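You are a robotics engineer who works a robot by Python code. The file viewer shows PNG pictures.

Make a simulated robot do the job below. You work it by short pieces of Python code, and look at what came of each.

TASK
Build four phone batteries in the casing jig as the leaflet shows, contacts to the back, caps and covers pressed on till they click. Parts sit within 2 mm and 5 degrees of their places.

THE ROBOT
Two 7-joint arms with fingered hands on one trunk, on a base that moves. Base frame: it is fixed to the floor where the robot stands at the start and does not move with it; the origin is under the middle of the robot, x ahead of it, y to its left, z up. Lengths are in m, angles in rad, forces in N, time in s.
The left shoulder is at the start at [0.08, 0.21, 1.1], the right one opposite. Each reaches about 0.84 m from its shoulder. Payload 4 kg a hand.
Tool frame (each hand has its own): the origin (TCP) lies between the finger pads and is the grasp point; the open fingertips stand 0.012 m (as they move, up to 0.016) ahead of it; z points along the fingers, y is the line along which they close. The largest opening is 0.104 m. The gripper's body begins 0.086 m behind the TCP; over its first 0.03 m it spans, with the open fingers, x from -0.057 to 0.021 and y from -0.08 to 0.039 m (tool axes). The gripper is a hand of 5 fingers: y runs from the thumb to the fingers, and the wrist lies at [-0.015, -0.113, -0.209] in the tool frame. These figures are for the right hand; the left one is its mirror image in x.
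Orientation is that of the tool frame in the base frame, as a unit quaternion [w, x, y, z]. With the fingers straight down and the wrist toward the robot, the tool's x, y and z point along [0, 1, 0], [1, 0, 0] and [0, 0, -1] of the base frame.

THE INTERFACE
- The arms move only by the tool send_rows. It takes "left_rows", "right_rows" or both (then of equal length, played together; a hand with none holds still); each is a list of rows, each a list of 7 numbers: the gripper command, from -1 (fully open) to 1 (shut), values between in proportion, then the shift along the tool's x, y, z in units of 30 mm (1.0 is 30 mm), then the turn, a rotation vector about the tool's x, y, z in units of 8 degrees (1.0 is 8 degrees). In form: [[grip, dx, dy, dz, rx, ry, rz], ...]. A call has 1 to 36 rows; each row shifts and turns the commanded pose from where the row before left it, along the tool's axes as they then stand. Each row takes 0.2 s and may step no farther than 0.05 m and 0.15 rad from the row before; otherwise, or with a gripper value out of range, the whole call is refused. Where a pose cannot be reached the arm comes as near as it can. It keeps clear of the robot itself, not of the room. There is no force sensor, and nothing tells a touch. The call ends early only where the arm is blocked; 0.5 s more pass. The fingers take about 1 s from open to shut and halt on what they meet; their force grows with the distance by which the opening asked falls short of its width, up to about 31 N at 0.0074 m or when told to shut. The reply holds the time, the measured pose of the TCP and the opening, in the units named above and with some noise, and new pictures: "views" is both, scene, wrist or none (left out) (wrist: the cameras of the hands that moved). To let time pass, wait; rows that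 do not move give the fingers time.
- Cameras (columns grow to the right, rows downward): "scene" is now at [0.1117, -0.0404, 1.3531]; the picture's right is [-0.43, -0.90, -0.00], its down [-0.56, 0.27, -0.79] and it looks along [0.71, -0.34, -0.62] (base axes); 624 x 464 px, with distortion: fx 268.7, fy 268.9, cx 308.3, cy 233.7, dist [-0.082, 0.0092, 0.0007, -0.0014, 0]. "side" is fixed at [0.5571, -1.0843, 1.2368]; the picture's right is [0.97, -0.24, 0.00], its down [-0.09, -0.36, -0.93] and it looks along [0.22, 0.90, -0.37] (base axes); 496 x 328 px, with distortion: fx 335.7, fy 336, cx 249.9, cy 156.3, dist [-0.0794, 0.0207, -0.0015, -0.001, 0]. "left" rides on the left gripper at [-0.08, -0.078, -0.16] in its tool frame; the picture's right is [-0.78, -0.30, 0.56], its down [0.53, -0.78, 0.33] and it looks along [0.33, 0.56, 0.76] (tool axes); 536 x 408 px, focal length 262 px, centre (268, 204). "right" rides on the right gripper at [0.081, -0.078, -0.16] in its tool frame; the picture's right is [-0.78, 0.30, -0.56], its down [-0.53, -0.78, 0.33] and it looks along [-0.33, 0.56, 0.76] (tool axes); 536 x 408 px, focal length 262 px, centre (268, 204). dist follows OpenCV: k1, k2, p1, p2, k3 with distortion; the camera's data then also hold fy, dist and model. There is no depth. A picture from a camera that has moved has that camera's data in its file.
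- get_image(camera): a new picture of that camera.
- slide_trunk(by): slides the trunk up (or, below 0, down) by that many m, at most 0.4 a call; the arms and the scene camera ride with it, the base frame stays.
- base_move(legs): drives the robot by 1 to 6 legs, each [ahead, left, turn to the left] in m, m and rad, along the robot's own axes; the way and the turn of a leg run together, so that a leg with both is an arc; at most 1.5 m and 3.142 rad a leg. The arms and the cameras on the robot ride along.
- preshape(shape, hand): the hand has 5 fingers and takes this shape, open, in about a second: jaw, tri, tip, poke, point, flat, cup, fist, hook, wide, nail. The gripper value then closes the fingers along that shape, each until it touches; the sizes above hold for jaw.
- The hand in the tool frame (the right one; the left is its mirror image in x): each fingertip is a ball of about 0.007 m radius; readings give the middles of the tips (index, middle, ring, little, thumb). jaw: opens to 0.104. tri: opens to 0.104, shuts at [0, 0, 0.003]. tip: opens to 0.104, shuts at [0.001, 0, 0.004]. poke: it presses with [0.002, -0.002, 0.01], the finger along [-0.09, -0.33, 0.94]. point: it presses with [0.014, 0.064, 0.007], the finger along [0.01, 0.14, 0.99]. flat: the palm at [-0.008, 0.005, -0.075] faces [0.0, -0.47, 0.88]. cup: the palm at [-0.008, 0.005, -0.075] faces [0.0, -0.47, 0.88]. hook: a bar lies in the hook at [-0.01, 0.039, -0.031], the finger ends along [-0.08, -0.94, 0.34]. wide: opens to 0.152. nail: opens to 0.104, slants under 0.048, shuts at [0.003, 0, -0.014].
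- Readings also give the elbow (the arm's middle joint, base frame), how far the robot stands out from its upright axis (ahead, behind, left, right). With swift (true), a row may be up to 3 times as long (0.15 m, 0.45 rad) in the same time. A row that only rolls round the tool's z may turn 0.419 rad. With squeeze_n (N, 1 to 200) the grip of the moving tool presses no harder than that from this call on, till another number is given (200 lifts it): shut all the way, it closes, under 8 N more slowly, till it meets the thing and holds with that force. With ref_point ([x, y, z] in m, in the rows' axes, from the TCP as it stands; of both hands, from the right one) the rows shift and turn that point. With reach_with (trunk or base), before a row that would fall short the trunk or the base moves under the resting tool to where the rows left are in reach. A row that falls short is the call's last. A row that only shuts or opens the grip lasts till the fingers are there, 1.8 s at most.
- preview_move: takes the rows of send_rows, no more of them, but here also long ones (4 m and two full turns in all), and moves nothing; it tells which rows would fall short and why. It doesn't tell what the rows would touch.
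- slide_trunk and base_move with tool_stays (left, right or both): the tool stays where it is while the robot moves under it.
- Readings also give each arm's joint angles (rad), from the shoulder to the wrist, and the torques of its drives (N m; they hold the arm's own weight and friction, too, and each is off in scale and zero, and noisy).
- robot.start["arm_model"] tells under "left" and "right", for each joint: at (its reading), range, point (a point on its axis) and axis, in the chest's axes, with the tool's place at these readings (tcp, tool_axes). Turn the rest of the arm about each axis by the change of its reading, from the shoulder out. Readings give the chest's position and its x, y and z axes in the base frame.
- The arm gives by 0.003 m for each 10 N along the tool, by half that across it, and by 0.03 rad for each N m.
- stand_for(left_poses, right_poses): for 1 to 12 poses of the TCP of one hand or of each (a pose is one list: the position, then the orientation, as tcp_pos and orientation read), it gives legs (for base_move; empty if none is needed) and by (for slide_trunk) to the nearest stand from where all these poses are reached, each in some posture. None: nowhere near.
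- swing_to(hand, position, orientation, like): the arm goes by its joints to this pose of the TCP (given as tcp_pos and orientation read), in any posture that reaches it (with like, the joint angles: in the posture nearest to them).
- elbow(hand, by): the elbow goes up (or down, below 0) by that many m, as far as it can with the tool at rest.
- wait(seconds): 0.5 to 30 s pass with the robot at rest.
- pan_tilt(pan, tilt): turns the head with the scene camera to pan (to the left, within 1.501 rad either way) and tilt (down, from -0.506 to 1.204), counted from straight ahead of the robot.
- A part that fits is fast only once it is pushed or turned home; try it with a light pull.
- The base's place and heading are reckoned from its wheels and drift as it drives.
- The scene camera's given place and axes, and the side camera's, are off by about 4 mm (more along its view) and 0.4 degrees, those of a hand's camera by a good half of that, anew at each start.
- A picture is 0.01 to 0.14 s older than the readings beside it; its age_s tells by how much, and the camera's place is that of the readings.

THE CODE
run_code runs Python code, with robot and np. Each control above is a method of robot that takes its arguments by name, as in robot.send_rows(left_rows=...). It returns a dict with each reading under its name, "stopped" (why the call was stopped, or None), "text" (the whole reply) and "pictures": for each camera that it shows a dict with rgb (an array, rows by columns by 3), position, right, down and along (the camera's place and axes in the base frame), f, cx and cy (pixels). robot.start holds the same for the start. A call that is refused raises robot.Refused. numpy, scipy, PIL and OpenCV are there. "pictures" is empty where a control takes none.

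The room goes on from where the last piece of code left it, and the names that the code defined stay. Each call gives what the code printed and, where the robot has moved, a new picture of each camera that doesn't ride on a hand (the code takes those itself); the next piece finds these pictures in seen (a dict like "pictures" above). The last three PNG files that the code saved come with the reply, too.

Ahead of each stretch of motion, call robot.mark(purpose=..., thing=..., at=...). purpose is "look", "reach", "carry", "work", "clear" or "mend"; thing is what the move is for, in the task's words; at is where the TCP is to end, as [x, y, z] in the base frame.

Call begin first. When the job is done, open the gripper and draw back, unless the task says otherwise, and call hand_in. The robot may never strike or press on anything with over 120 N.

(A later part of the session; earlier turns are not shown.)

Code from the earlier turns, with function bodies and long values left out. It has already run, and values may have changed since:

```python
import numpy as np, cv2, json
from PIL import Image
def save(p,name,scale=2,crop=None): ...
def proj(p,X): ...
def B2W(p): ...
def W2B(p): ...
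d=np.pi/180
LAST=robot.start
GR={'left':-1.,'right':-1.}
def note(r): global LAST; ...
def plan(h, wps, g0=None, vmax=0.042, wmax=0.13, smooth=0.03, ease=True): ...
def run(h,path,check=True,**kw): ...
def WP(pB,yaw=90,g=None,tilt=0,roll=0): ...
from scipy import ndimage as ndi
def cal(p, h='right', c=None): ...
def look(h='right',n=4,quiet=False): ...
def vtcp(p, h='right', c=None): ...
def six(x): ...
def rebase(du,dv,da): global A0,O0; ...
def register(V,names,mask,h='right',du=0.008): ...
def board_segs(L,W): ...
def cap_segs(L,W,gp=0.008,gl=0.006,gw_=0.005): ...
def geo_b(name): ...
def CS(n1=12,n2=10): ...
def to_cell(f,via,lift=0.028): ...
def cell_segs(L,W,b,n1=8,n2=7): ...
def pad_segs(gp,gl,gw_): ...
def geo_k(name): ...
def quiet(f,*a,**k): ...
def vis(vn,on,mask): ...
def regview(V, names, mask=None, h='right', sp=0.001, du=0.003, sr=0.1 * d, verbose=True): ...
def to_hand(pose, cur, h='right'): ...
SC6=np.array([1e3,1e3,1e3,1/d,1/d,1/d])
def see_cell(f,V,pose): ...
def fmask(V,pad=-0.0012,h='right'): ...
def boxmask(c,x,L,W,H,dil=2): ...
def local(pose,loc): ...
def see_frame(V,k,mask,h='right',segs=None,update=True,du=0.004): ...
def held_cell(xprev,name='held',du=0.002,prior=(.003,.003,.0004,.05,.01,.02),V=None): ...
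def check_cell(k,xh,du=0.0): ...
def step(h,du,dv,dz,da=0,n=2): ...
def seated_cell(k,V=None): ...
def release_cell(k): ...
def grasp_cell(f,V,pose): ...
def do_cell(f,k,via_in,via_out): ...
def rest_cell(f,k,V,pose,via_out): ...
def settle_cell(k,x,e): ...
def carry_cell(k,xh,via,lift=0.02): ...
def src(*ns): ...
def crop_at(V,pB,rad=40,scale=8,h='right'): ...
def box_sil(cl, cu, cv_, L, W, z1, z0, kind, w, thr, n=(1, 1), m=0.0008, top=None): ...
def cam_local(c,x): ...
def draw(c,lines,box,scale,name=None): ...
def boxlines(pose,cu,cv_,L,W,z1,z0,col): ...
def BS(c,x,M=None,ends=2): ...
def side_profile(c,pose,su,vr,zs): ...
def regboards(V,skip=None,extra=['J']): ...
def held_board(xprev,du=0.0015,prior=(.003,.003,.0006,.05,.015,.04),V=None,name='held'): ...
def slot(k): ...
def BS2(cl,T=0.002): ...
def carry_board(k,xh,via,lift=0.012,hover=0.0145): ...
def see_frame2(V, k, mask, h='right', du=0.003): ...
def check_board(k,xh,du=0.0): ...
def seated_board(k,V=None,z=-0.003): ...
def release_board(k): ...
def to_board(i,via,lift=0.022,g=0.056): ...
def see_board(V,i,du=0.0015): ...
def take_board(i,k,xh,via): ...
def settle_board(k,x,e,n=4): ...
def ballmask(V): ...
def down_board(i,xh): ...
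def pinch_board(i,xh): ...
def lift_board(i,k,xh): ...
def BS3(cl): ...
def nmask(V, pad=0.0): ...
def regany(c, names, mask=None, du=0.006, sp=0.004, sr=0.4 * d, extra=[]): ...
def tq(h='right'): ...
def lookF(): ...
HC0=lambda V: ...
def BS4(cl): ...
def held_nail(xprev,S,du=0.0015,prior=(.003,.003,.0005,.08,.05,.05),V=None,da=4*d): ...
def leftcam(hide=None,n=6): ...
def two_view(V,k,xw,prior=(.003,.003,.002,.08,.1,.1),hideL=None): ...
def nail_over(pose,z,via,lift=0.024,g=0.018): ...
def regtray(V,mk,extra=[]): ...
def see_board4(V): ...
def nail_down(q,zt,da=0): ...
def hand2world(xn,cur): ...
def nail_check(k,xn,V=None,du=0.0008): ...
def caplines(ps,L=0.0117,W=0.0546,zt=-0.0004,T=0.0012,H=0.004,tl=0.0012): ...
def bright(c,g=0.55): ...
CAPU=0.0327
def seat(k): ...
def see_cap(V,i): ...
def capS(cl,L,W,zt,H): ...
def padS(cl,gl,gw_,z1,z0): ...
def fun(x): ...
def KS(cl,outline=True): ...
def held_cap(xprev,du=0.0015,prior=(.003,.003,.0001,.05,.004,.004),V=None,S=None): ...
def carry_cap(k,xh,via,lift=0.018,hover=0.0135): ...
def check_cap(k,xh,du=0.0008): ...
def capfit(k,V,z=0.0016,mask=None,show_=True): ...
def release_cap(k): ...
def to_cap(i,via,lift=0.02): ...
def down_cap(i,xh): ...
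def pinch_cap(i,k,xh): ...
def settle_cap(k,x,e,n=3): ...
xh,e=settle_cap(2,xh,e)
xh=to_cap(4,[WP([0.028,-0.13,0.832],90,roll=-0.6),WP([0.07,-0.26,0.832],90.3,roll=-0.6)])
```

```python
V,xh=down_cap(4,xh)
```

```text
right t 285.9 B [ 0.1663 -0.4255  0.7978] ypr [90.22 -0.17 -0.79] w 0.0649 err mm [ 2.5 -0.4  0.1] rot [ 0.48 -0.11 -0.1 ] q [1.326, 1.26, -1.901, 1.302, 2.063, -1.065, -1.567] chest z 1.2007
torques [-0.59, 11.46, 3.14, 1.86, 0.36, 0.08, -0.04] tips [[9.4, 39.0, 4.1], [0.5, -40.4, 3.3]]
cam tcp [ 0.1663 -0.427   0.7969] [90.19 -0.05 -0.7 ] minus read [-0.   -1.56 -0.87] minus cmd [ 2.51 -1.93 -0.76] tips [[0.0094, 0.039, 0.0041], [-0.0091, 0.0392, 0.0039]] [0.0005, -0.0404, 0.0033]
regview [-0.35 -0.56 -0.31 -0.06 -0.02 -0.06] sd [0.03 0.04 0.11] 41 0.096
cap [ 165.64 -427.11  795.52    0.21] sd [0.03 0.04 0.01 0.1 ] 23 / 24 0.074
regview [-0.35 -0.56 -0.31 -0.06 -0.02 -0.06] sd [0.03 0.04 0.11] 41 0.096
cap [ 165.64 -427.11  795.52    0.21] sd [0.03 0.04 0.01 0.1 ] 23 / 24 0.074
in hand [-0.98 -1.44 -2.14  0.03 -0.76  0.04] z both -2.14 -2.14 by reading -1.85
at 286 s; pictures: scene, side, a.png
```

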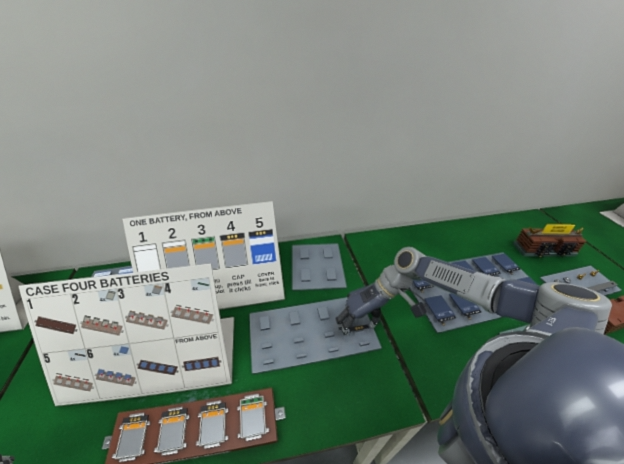

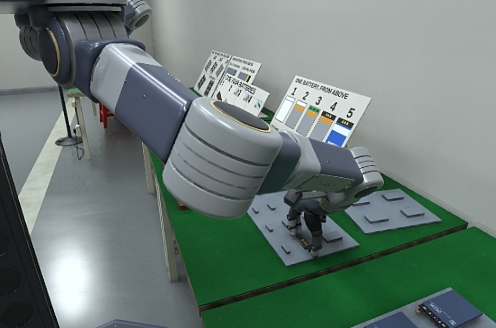

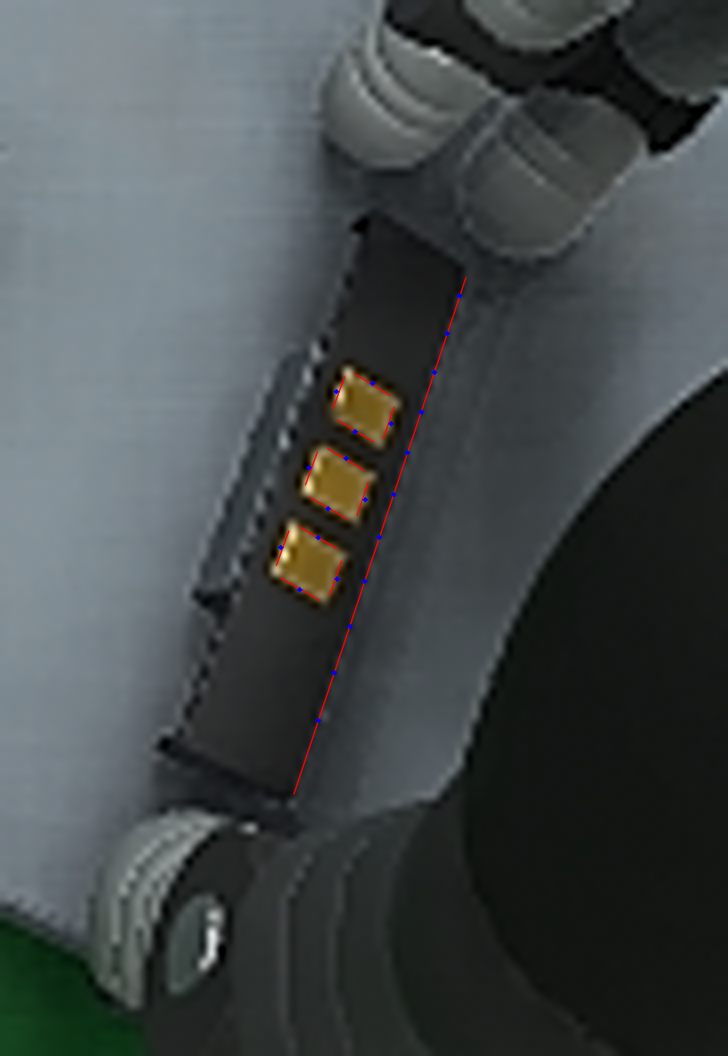

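```python
xh=pinch_cap(4,3,xh); print((xh*SC6).round(2))
```

```text
right t 286.6 B [ 0.1664 -0.4256  0.798 ] ypr [90.22 -0.06 -0.8 ] w 0.0564 err mm [ 2.6 -0.5  0.3] rot [ 0.49  0.   -0.1 ] q [1.326, 1.262, -1.901, 1.304, 2.063, -1.065, -1.567] chest z 1.2007
torques [-0.76, 11.29, 3.07, 1.59, 0.41, -0.02, -0.04] tips [[9.8, 32.8, 3.3], [-0.2, -39.4, 3.1]]
held [-1.26 -1.5  -2.13  0.2  -0.71 -0.03] sd [0.05 0.06 0.08 0.17 0.18 0.18] 22 / 24 0.122
right t 287.7 B [ 0.1667 -0.4253  0.8059] ypr [90.33  0.05 -0.92] w 0.051 err mm [ 2.9 -0.2 -1.8] rot [0.61 0.11 0.02] q [1.333, 1.276, -1.89, 1.323, 2.063, -1.075, -1.55] chest z 1.2006
torques [0.04, 12.46, 4.37, 2.12, 0.64, -0.06, 0.02] tips [[9.4, 29.2, 3.5], [0.0, -36.6, 2.4]]
held [-0.39 -3.73 -2.11  0.22 -0.64 -0.07] sd [0.06 0.06 0.09 0.21 0.2  0.19] 21 / 24 0.129
Traceback (most recent call last):
  File "code156", line 1, in <module>
    xh=pinch_cap(4,3,xh); print((xh*SC6).round(2))
  File "code148", line 18, in pinch_cap
    assert inf['n']>=12 and LAST['right_gripper_width']>0.0495 and np.abs(x2[:2]-x1[:2]).max()<0.0009,'hold'
           ^^^^^^^^^^^^^^^^^^^^^^^^^^^^^^^^^^^^^^^^^^^^^^^^^^^^^^^^^^^^^^^^^^^^^^^^^^^^^^^^^^^^^^^^^^
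AssertionError: hold
at 288 s; pictures: scene, side, a.png
```

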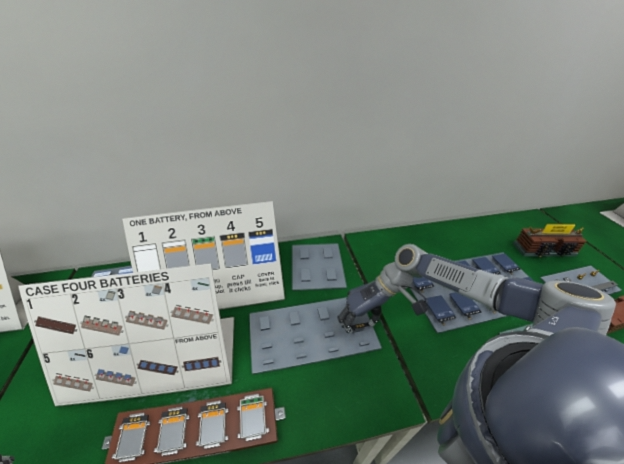

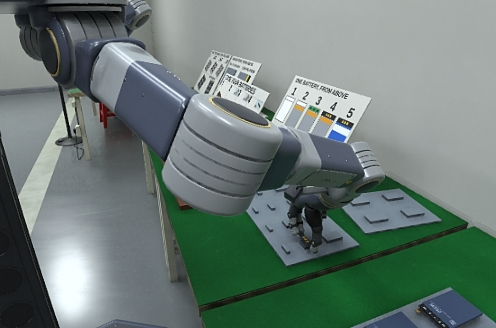

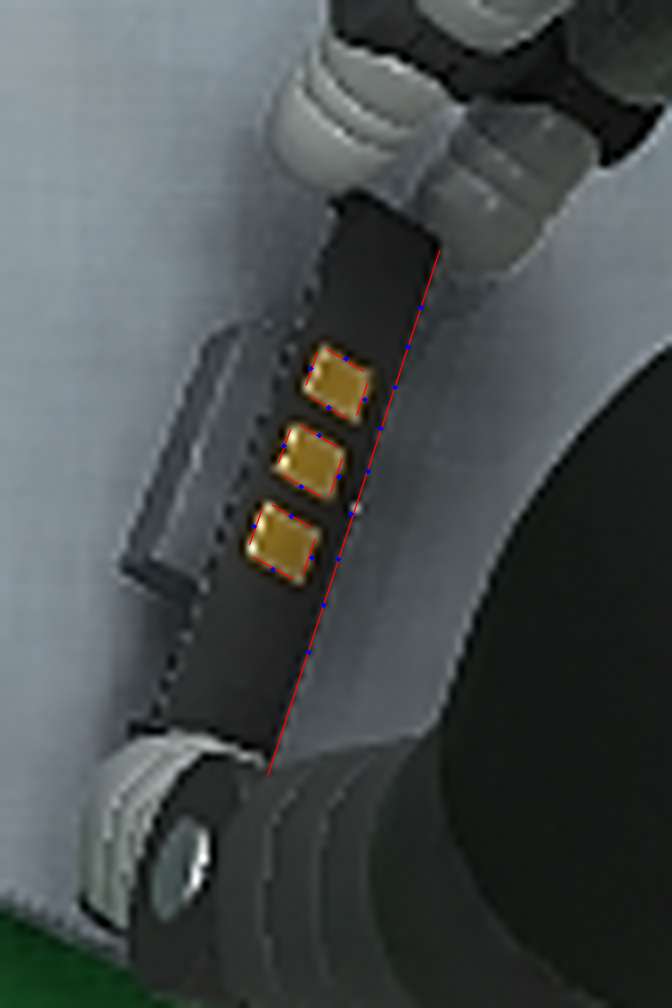

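```python
V,xh,inf=held_cap(np.array([-0.00039,-0.00373,-0.00211,0.22*d,-0.64*d,0]))
print(LAST['right_gripper_width'])
assert inf['n']>=12 and abs(xh[1]+0.0037)<0.0006
V,xh,tgt,cur,e=carry_cap(3,xh,[WP([0.075,-0.265,0.829],90,roll=-0.6)],lift=0.013)
```

```text
held [-0.4  -3.74 -2.09  0.25 -0.56 -0.04] sd [0.06 0.07 0.09 0.22 0.21 0.21] 21 / 24 0.138
0.051
right t 290.9 B [ 0.0309 -0.1241  0.8181] ypr [89.88  0.08 -0.58] w 0.051 err mm [2.7 1.4 0.1] rot [0.01 0.08 0.07] q [0.679, 1.295, -2.046, 1.833, 1.168, -0.552, -0.017] chest z 1.1985
held [ 0.02 -3.76 -2.1  -0.11 -0.53 -0.01] sd [0.06 0.08 0.07 0.23 0.16 0.15] 29 / 36 0.2
regview [ 0.44  0.66  0.01 -0.07 -0.07 -0.04] sd [0.08 0.12 0.29] 102 0.26
frame 3 off nest [-0.34  0.01  0.95 -0.24] -> [-0.39 -0.09  1.18 -0.24] 94 0.093
cap - seat [ 1.36 -0.01 13.6  -0.27] tcp over rim 15.73 w 0.051
at 291 s; pictures: scene, side, a.png
```

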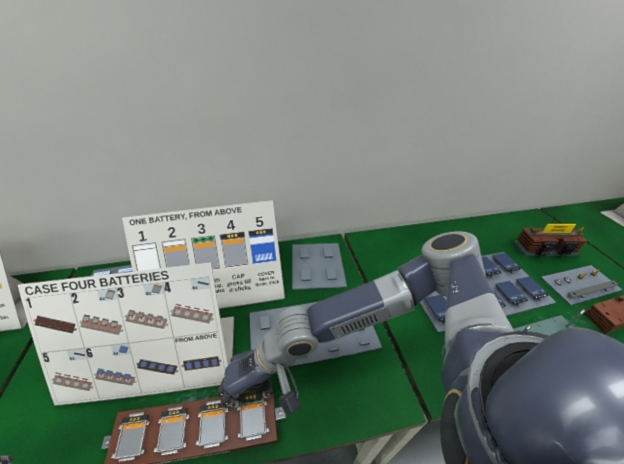

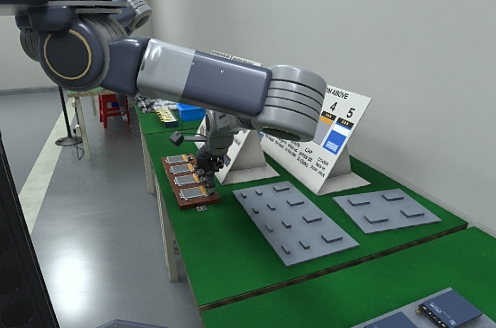

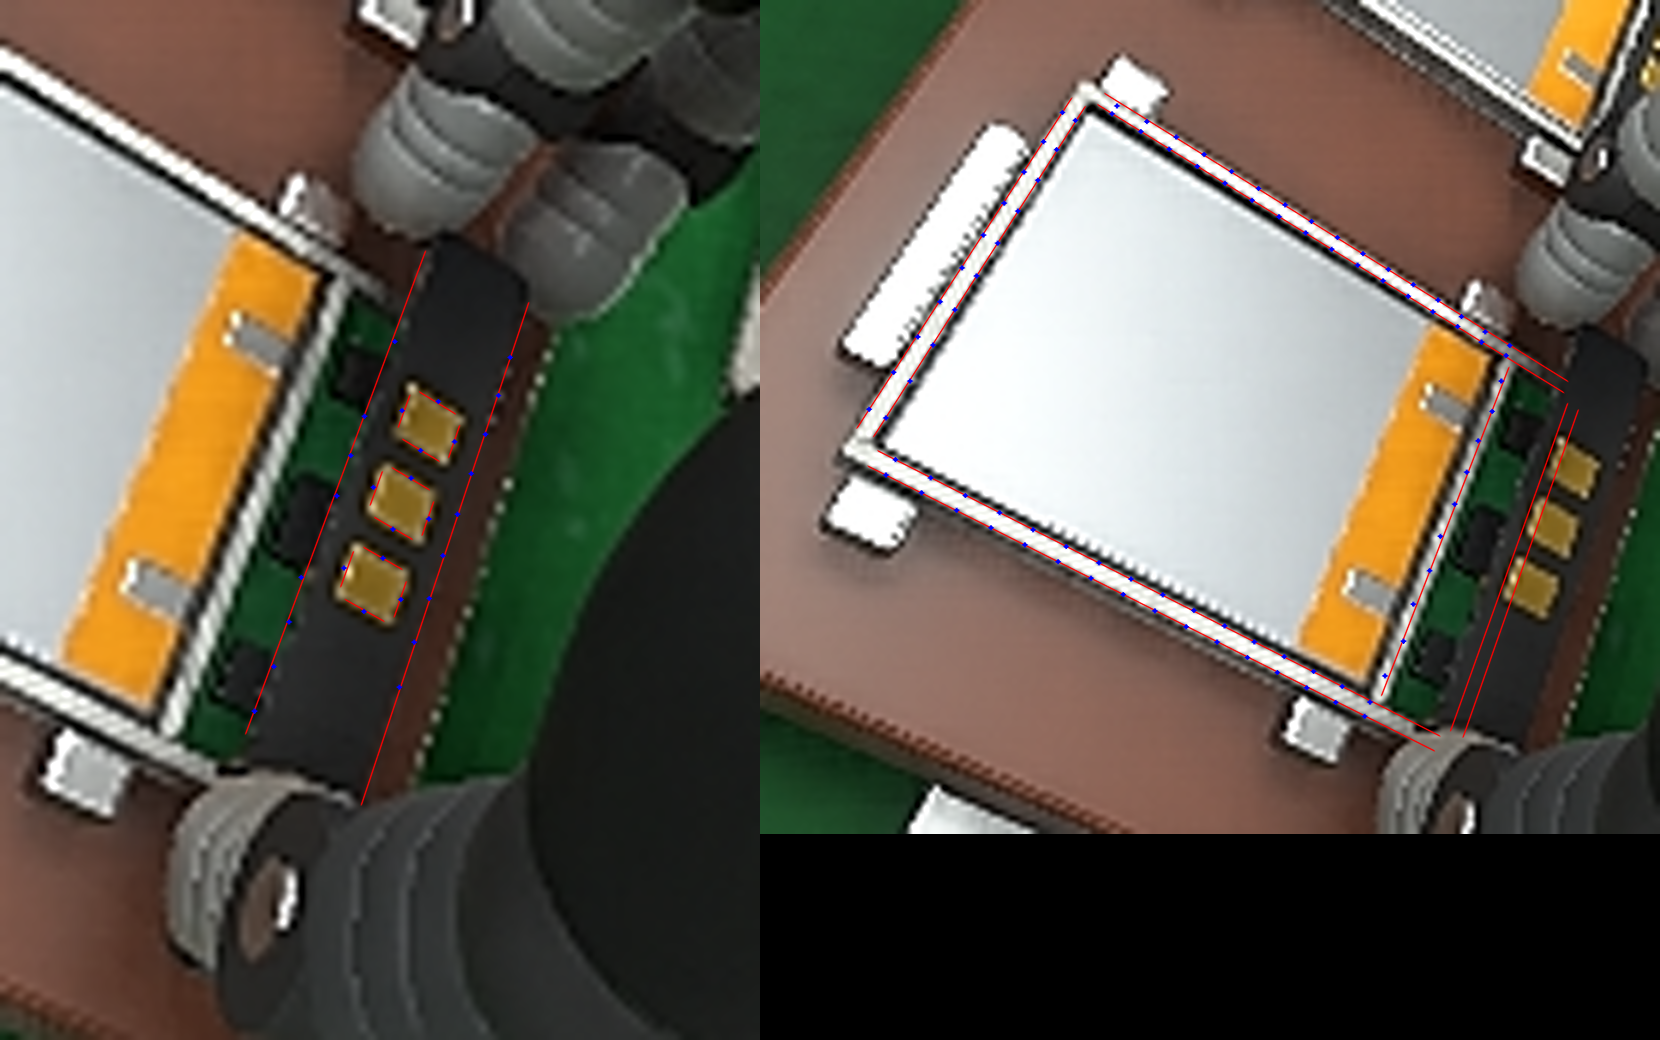

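```python
xh,e=settle_cap(3,xh,e)
```

```text
right t 291.8 B [ 0.0295 -0.1252  0.8131] ypr [89.88  0.08 -0.58] w 0.051 err mm [2.5 0.3 0.1] rot [0.01 0.08 0.07] q [0.674, 1.281, -2.063, 1.819, 1.15, -0.536, -0.012] chest z 1.2018
held [ 0.02 -3.76 -2.09  0.07 -0.52 -0.03] sd [0.07 0.09 0.07 0.25 0.16 0.16] 24 / 36 0.212
regview [ 0.18  0.43 -0.12 -0.03 -0.18 -0.05] sd [0.06 0.15 0.29] 98 0.225
frame 3 off nest [-0.4  -0.15  1.25 -0.22] -> [-0.41 -0.17  1.28 -0.22] 81 0.112
cap - seat [-0.14  0.51  8.09 -0.1 ] tcp over rim 10.23 w 0.051
right t 292.2 B [ 0.0308 -0.1245  0.8125] ypr [89.88  0.08 -0.58] w 0.051 err mm [ 3.8  1.4 -0.8] rot [0.01 0.08 0.07] q [0.677, 1.283, -2.065, 1.819, 1.152, -0.534, -0.016] chest z 1.2016
held [ 0.01 -3.76 -2.09 -0.24 -0.48 -0.05] sd [0.08 0.09 0.07 0.31 0.16 0.16] 20 / 36 0.204
regview [-0.11  1.13 -0.74 -0.02 -0.03 -0.04] sd [0.06 0.11 0.23] 98 0.219
frame 3 off nest [-0.38  0.    0.93 -0.24] -> [-0.44 -0.11  1.17 -0.24] 93 0.117
cap - seat [ 0.56 -0.68  8.43 -0.41] tcp over rim 10.56 w 0.051
right t 292.7 B [ 0.0295 -0.126   0.8125] ypr [89.88  0.08 -0.58] w 0.051 err mm [ 2.9 -0.6 -1. ] rot [0.01 0.08 0.07] q [0.679, 1.279, -2.065, 1.822, 1.143, -0.536, -0.01] chest z 1.2016
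held [ 0.26 -3.76 -2.09 -0.03 -0.48 -0.02] sd [0.11 0.12 0.1  0.4  0.22 0.23] 25 / 36 0.293
regview [ 1.06  0.11  0.23 -0.08 -0.17 -0.06] sd [0.07 0.14 0.25] 97 0.244
frame 3 off nest [-0.35  0.    0.91 -0.26] -> [-0.42 -0.11  1.16 -0.26] 79 0.089
cap - seat [-0.63 -0.41  7.6  -0.14] tcp over rim 9.74 w 0.051
Traceback (most recent call last):
  File "code158", line 1, in <module>
    xh,e=settle_cap(3,xh,e)
         ~~~~~~~~~~^^^^^^^^
  File "code149", line 9, in settle_cap
    raise RuntimeError('not centred')
RuntimeError: not centred
at 293 s; pictures: scene, side, a.png
```

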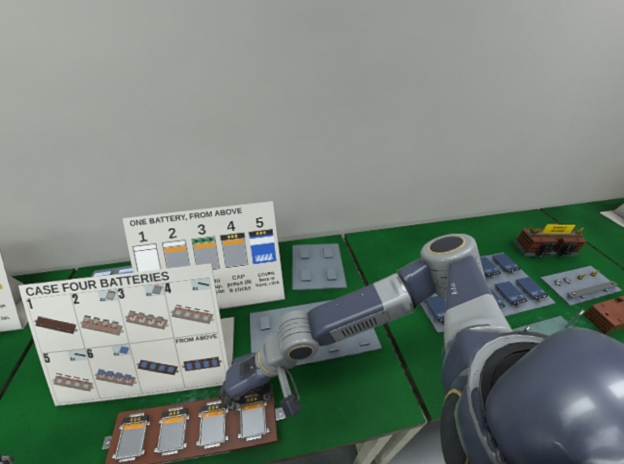

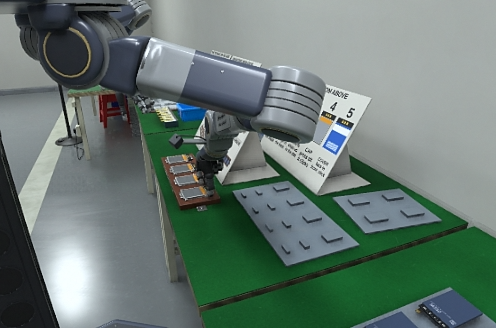

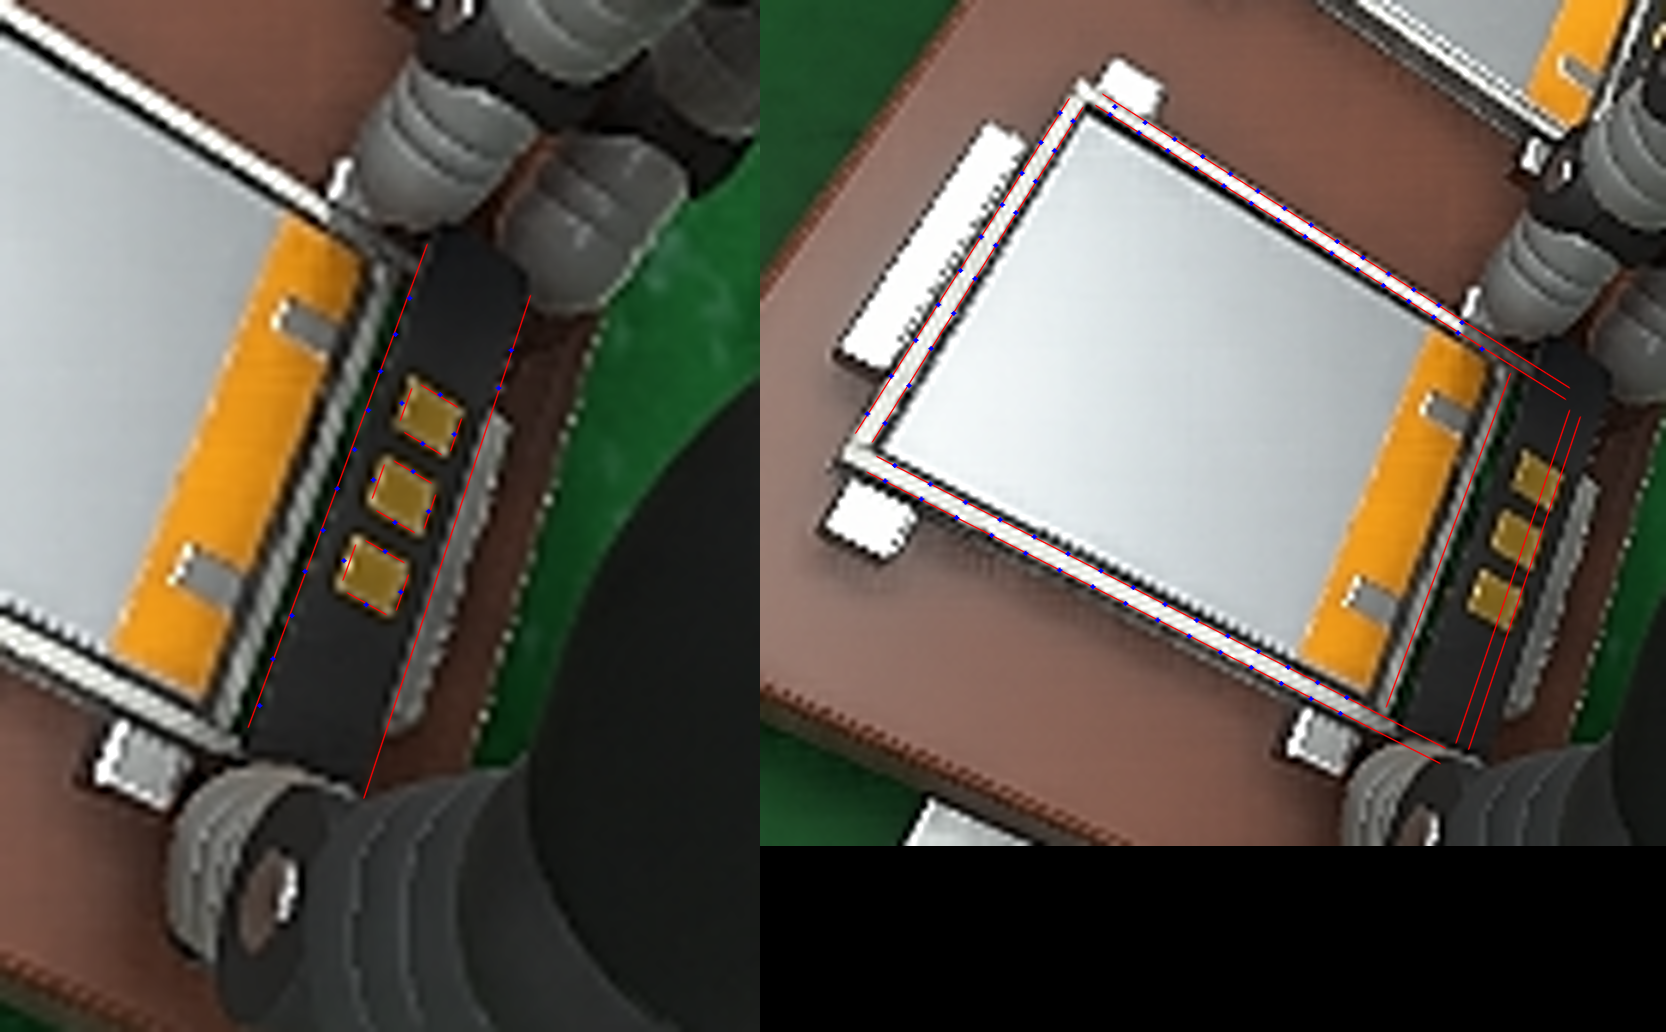

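```python
x0=np.array([0.00002,-0.00376,-0.00209,0,-0.5*d,0]); Es=[]
for _ in range(3):
    V,x,tgt,cur,e=check_cap(3,x0,du=0.0); Es.append(e)
print((np.mean(Es,0)*SC6[:4]).round(2)); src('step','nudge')
```

```text
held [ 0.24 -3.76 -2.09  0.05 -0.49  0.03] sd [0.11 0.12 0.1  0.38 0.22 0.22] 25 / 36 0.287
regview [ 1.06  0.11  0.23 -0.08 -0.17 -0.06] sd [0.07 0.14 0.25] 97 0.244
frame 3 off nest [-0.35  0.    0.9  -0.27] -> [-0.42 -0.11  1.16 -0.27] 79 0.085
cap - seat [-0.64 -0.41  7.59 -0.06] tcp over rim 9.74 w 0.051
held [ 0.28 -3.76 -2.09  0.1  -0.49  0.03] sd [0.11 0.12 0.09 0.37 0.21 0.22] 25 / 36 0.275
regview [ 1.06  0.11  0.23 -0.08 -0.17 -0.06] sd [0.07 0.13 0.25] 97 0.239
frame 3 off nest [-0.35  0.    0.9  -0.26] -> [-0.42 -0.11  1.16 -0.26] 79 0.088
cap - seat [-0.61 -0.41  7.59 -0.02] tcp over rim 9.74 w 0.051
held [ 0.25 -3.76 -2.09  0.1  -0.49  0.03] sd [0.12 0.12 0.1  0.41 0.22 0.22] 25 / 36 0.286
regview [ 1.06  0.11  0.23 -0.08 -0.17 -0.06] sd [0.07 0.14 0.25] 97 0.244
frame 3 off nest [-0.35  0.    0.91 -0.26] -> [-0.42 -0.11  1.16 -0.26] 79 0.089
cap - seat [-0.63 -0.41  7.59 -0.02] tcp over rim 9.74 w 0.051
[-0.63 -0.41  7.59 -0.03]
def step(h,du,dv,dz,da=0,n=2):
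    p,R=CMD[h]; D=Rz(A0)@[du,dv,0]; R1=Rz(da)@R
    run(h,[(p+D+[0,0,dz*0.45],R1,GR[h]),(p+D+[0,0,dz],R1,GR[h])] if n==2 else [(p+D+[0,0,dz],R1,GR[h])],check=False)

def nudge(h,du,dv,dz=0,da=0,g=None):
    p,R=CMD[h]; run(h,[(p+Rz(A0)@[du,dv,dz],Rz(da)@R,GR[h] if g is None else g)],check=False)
at 293 s; pictures: a.png
```

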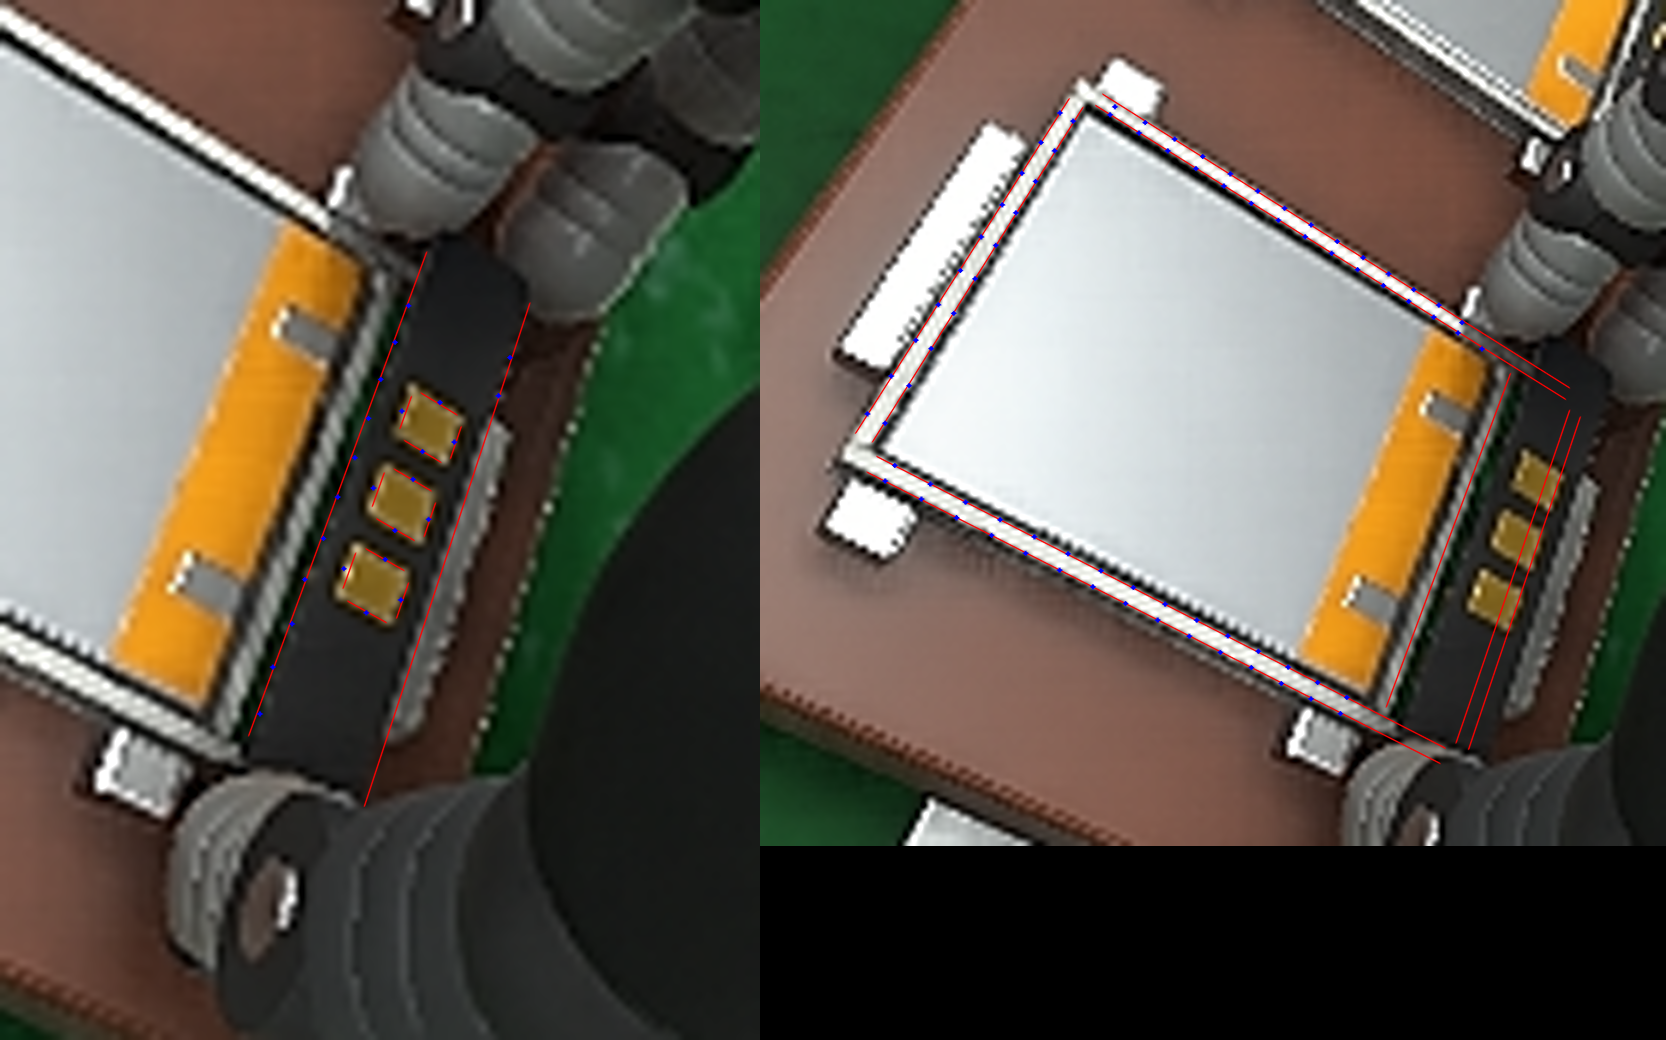

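```python
step('right',0.0004,0.0003,0.0002,0,1)
V,xh,tgt,cur,e=check_cap(3,x0,du=0.0)
if abs(e[1])<0.00033 and abs(e[0])<0.0009: r4=release_cap(3)
```

```text
right t 293.4 B [ 0.0294 -0.1248  0.8128] ypr [89.88  0.08 -0.58] w 0.051 err mm [ 2.3  0.2 -0.9] rot [0.01 0.08 0.07] q [0.675, 1.281, -2.061, 1.822, 1.147, -0.538, -0.01] chest z 1.2016
held [ 0.01 -3.76 -2.09 -0.1  -0.48 -0.01] sd [0.09 0.1  0.08 0.28 0.19 0.19] 24 / 36 0.242
regview [ 0.16 -0.06 -0.46 -0.09 -0.08 -0.04] sd [0.06 0.13 0.29] 98 0.235
frame 3 off nest [-0.35 -0.16  1.27 -0.27] -> [-0.35 -0.17  1.29 -0.27] 80 0.096
cap - seat [-0.53  0.12  8.56 -0.22] tcp over rim 10.69 w 0.051
right t 294.7 B [ 0.0294 -0.1249  0.8129] ypr [89.88  0.08 -0.58] w 0.0637 err mm [ 2.3  0.1 -0.8] rot [0.01 0.08 0.07] q [0.675, 1.281, -2.061, 1.822, 1.147, -0.538, -0.01] chest z 1.2016
regview [ 0.13 -0.12 -0.37 -0.07 -0.11 -0.05] sd [0.06 0.11 0.2 ] 101 0.214
frame 3 off nest [-0.37 -0.15  1.25 -0.23] -> [-0.38 -0.16  1.28 -0.23] 78 0.129
regany [ 0.11 -0.3  -0.08 -0.02 -0.02 -0.02] sd [0.16 0.17 0.15 0.03 0.03 0.04] 128 0.099
cap [  29.74 -129.13  803.98   -0.57] sd [0.26 0.12 0.04 1.86] 12 / 12 0.29
cap - seat at nominal height [-0.1   0.38  1.6  -0.63]
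two cameras [ 0.13  0.62  1.08 -0.51] sd [0.44 0.3  0.62 2.33] 13 0.322
at 295 s; pictures: scene, side, a.png, b.png
```

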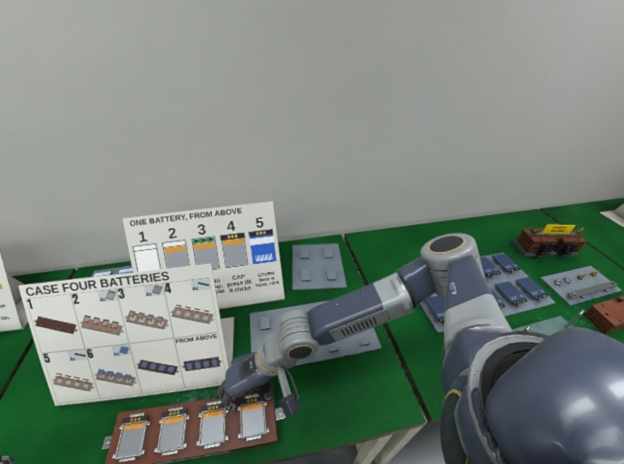

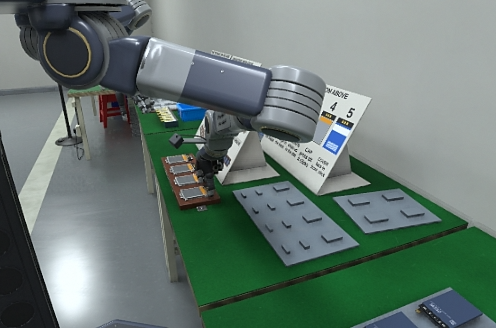

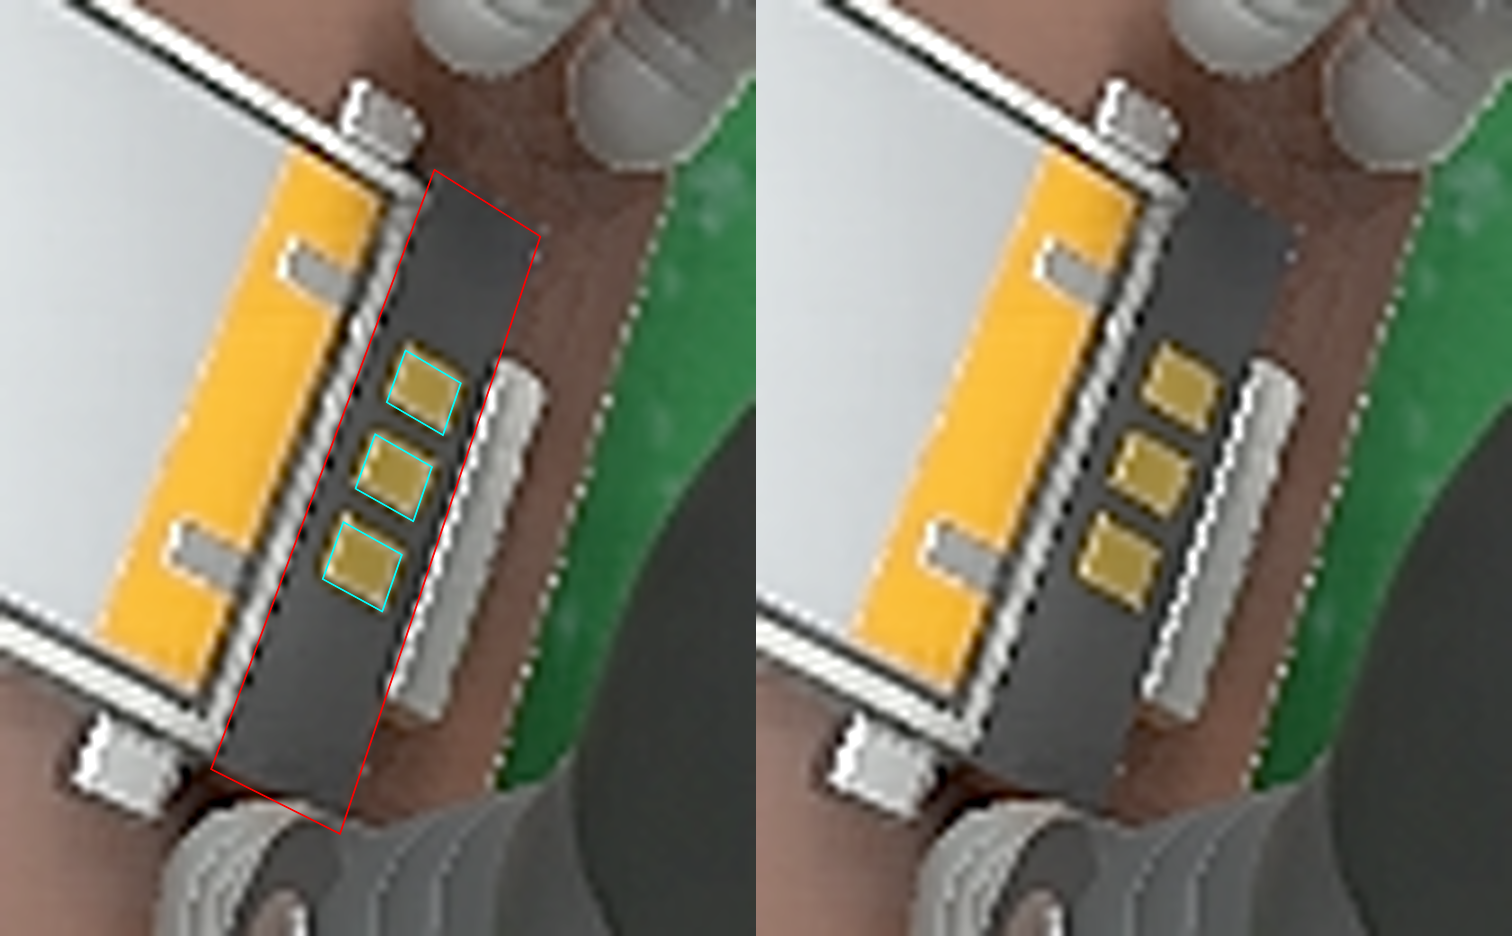

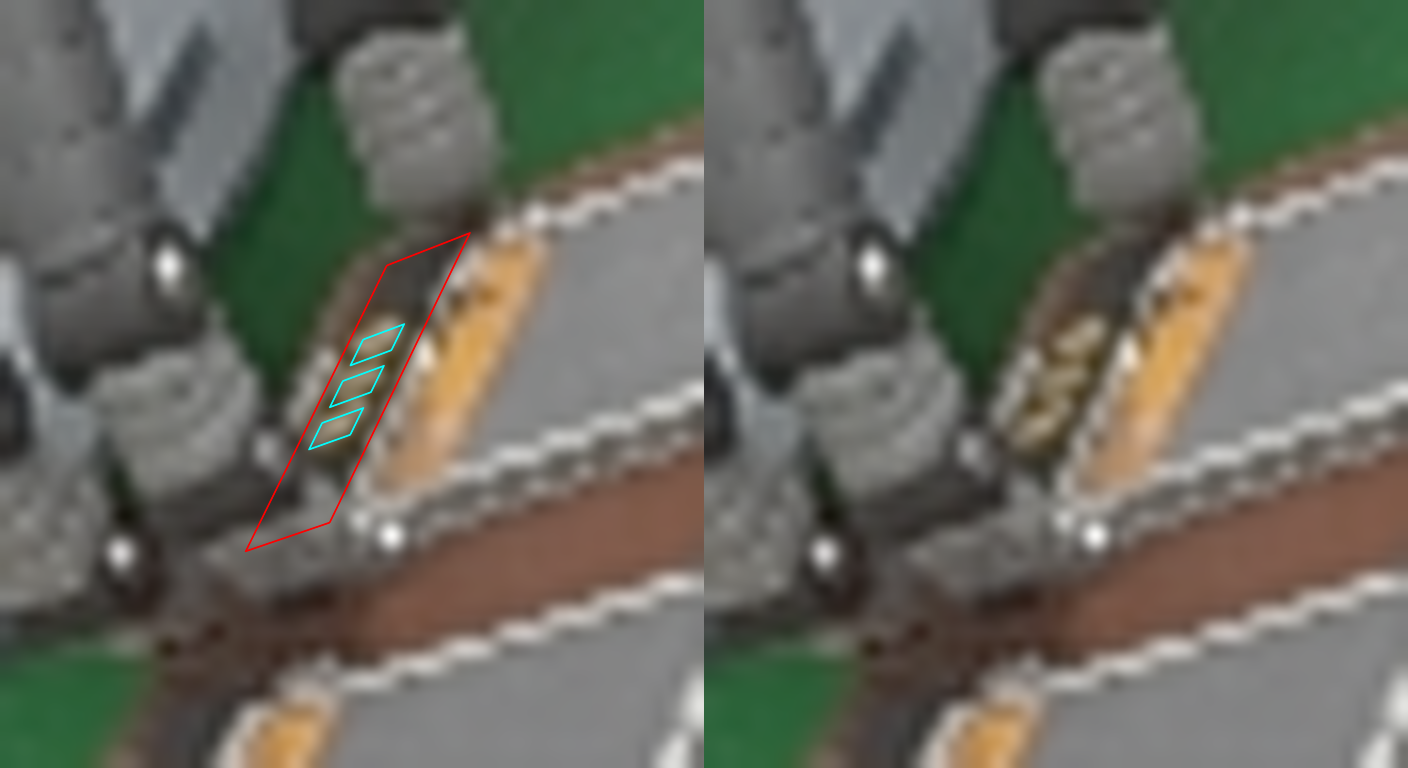

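```python
s=seat(3); print(s)
robot.mark(purpose='reach',thing='cap on frame 4, to press it',at=B2W(s[:3]+[0.002,0.002,0.014]).tolist())
run('right',plan('right',[WP(s[:3]+[-0.0005,0.003,0.031],90,roll=-0.3)]),squeeze_n=200)
note(robot.preshape(shape='poke',hand='right')); GR['right']=-1
print(LAST['text']); V=look(); save(V,'a.png') if False else None
Image.fromarray(draw(bright(V,0.7),[],(130,100,400,380),4)).save('a.png')
```

```text
[ 0.02975348 -0.12922959  0.8024      0.0010472 ]
right t 295.3 B [ 0.0331 -0.1263  0.8327] ypr [89.88  0.08 -0.58] w 0.0635 err mm [ 3.9 -0.  -0.7] rot [ 0.28  0.08 -0.12] q [0.682, 1.326, -2.026, 1.855, 1.196, -0.564, -0.014] chest z 1.2016
time: 296.9
left_tcp_pos: [0.4314, 0.1159, 0.9301]
left_orientation: [0.16, 0.901, 0.398, 0.07]
left_gripper_width: 0.1038
left_shape: jaw
left_fingertips: [[-0.0059, 0.0577, 0.0029], [0.0112, 0.0594, 0.0049], [0.0279, 0.0602, -0.0004], [0.043, 0.0578, -0.0201], [-0.0001, -0.0593, 0.0023]]
left_joint angles: [0.555, 1.77, 2.26, 1.443, -1.744, -1.918, -2.976]
left_joint torques: [-0.97, 13.46, -4.0, 0.1, 0.23, -1.15, -0.26]
left_elbow: [0.4604, 0.068, 1.2722]
right_tcp_pos: [0.6374, -0.2556, 0.8324]
right_orientation: [-0.001, -0.066, 0.998, 0.005]
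right_gripper_width: 0.0002
right_shape: poke
right_fingertips: [[0.0016, 0.004, 0.0044], [-0.0087, -0.0025, -0.0425], [-0.0251, -0.0062, -0.0489], [-0.0384, -0.0083, -0.0572], [0.0107, 0.0004, -0.037]]
right_joint angles: [0.682, 1.325, -2.026, 1.855, 1.196, -0.564, -0.016]
right_joint torques: [-0.19, 9.67, 4.13, 2.54, -0.14, 0.84, -0.06]
right_elbow: [0.7178, -0.6509, 1.1373]
trunk travel left (down, up): [-0.575, 0.265]
robot x, y, heading: [0.2884, -0.3853, 0.396]
stands out: [0.439, 0.27, 0.635, 0.476]
chest position: [0.2896, -0.384, 1.2016]
chest axes: [[0.9232, 0.3842, -0.0025], [-0.3842, 0.9232, -0.0006], [0.0021, 0.0015, 1.0]]
head pan, tilt: [-0.447, 0.663]
cam tcp [ 0.0327 -0.126   0.8321] [89.78  0.13 -0.68] minus read [-0.29  0.29 -0.34] minus cmd [ 3.48  0.27 -1.34] tips [[0.0016, 0.004, 0.0044], [-0.0087, -0.0025, -0.0425]] [0.0107, 0.0004, -0.037]
at 297 s; pictures: scene, side, a.png
```

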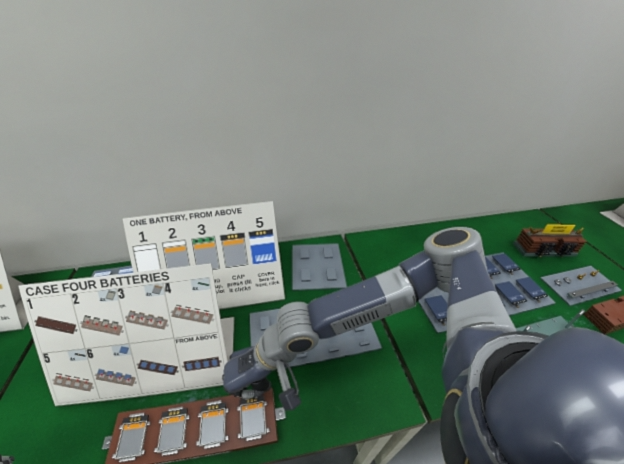

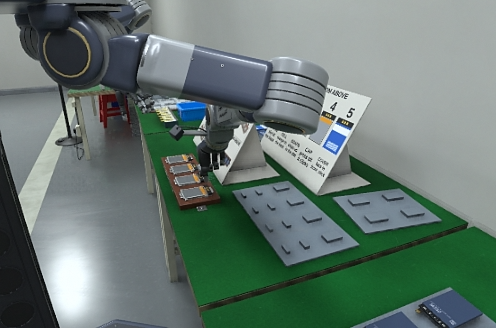

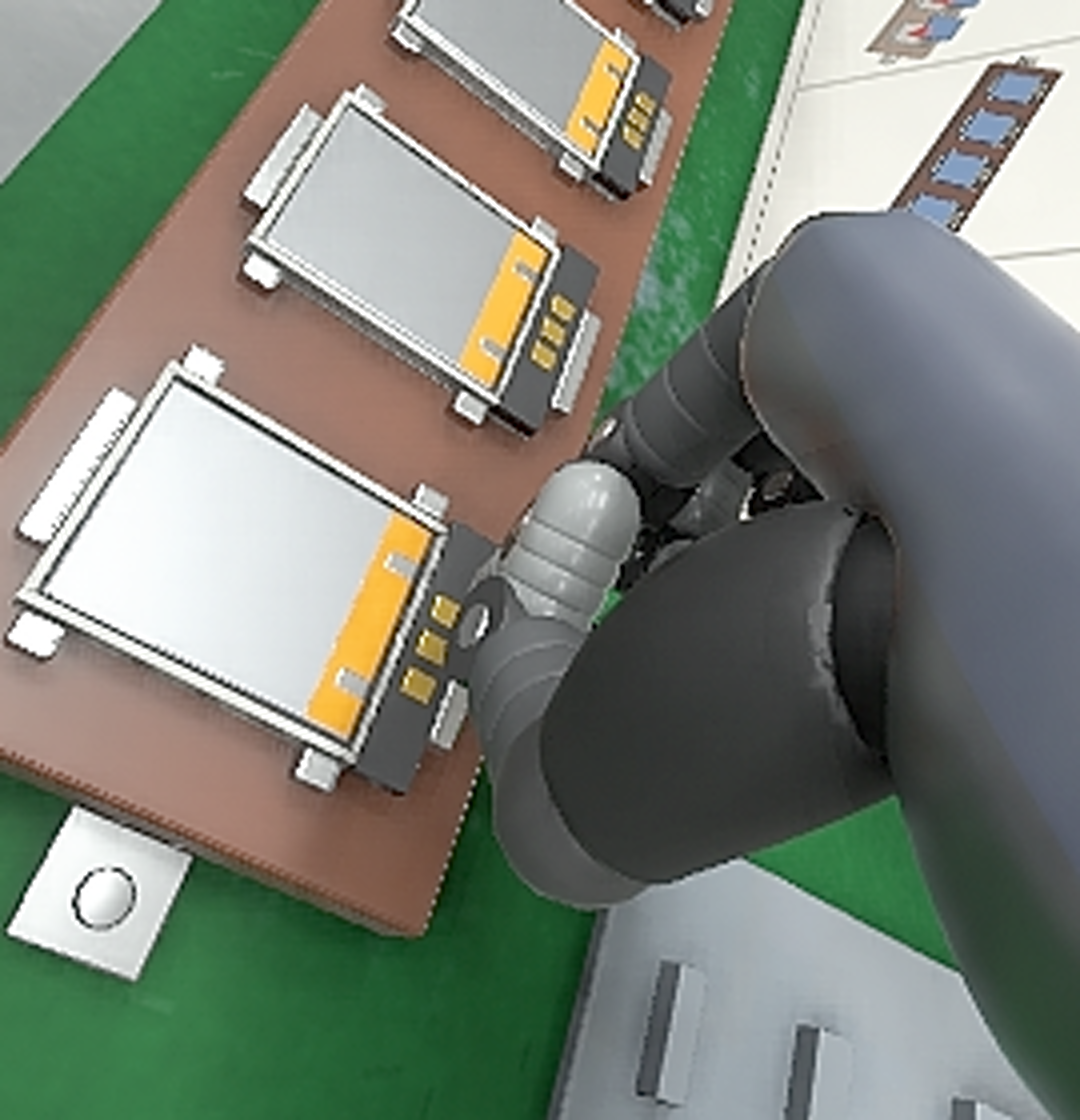

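```python
def pmask(pad=0):
    m=np.zeros((408,536),np.uint8)
    poly=np.array([(470,585),(500,555),(530,470),(580,455),(600,415),(750,285),(800,215),(900,205),(1080,330),(1624,640),(1624,1232),(1060,1232),(920,900),(890,805),(660,890),(590,912),(510,880),(485,800),(455,680),(450,620)])/4+[130,100]
    cv2.fillPoly(m,[np.round(poly).astype(np.int32)],1)
    return ndi.binary_dilation(m>0,iterations=2+pad)
V0=look(n=8,quiet=True); V0['mask']=pmask()
L0=leftcam(n=10)
Image.fromarray(draw(bright(L0,0.7),[],(200,120,420,300),6)).save('b.png')
c0,fr0,inf=see_frame2(V0,3,pmask()|boxmask(cal(V0),seat(3)+[0,0,0.0035,0],0.014,0.057,0.006,1))
print('tcp',W2B(vtcp(c0)[0]), 'cap',local(fr0,[CAPU,0,0]))
for k in range(4): print(k,proj(c0,B2W(seat(k)[:3])).round(1),proj(L0,B2W(seat(k)[:3])).round(1))
im=V0['rgb'].copy(); im[pmask()]=(im[pmask()]*0.5+[100,0,0]).astype(im.dtype); Image.fromarray(im.astype(np.uint8)).resize((1072,816)).save('a.png')
```

```text
regany [ 0.11 -0.3  -0.08 -0.02 -0.02 -0.02] sd [0.16 0.17 0.15 0.03 0.03 0.04] 128 0.099
regview [ 1.17  0.22 -0.28 -0.02  0.01 -0.  ] sd [0.08 0.11 0.23] 109 0.232
frame 3 off nest [-0.35 -0.12  1.29 -0.26] -> [-0.35 -0.12  1.3  -0.26] 76 0.089
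tcp [ 0.0317066  -0.12632366  0.83251125] cap [ 0.02986942 -0.12949543  0.80239539  0.00030086]
0 [[302.6  90.8]] [[295.4 200.1]]
1 [[287.9 130.2]] [[314.1 161.1]]
2 [[266.9 183.9]] [[330.7 127.1]]
3 [[236.8 261.9]] [[345.2  97.4]]
at 297 s; pictures: b.png, a.png
```

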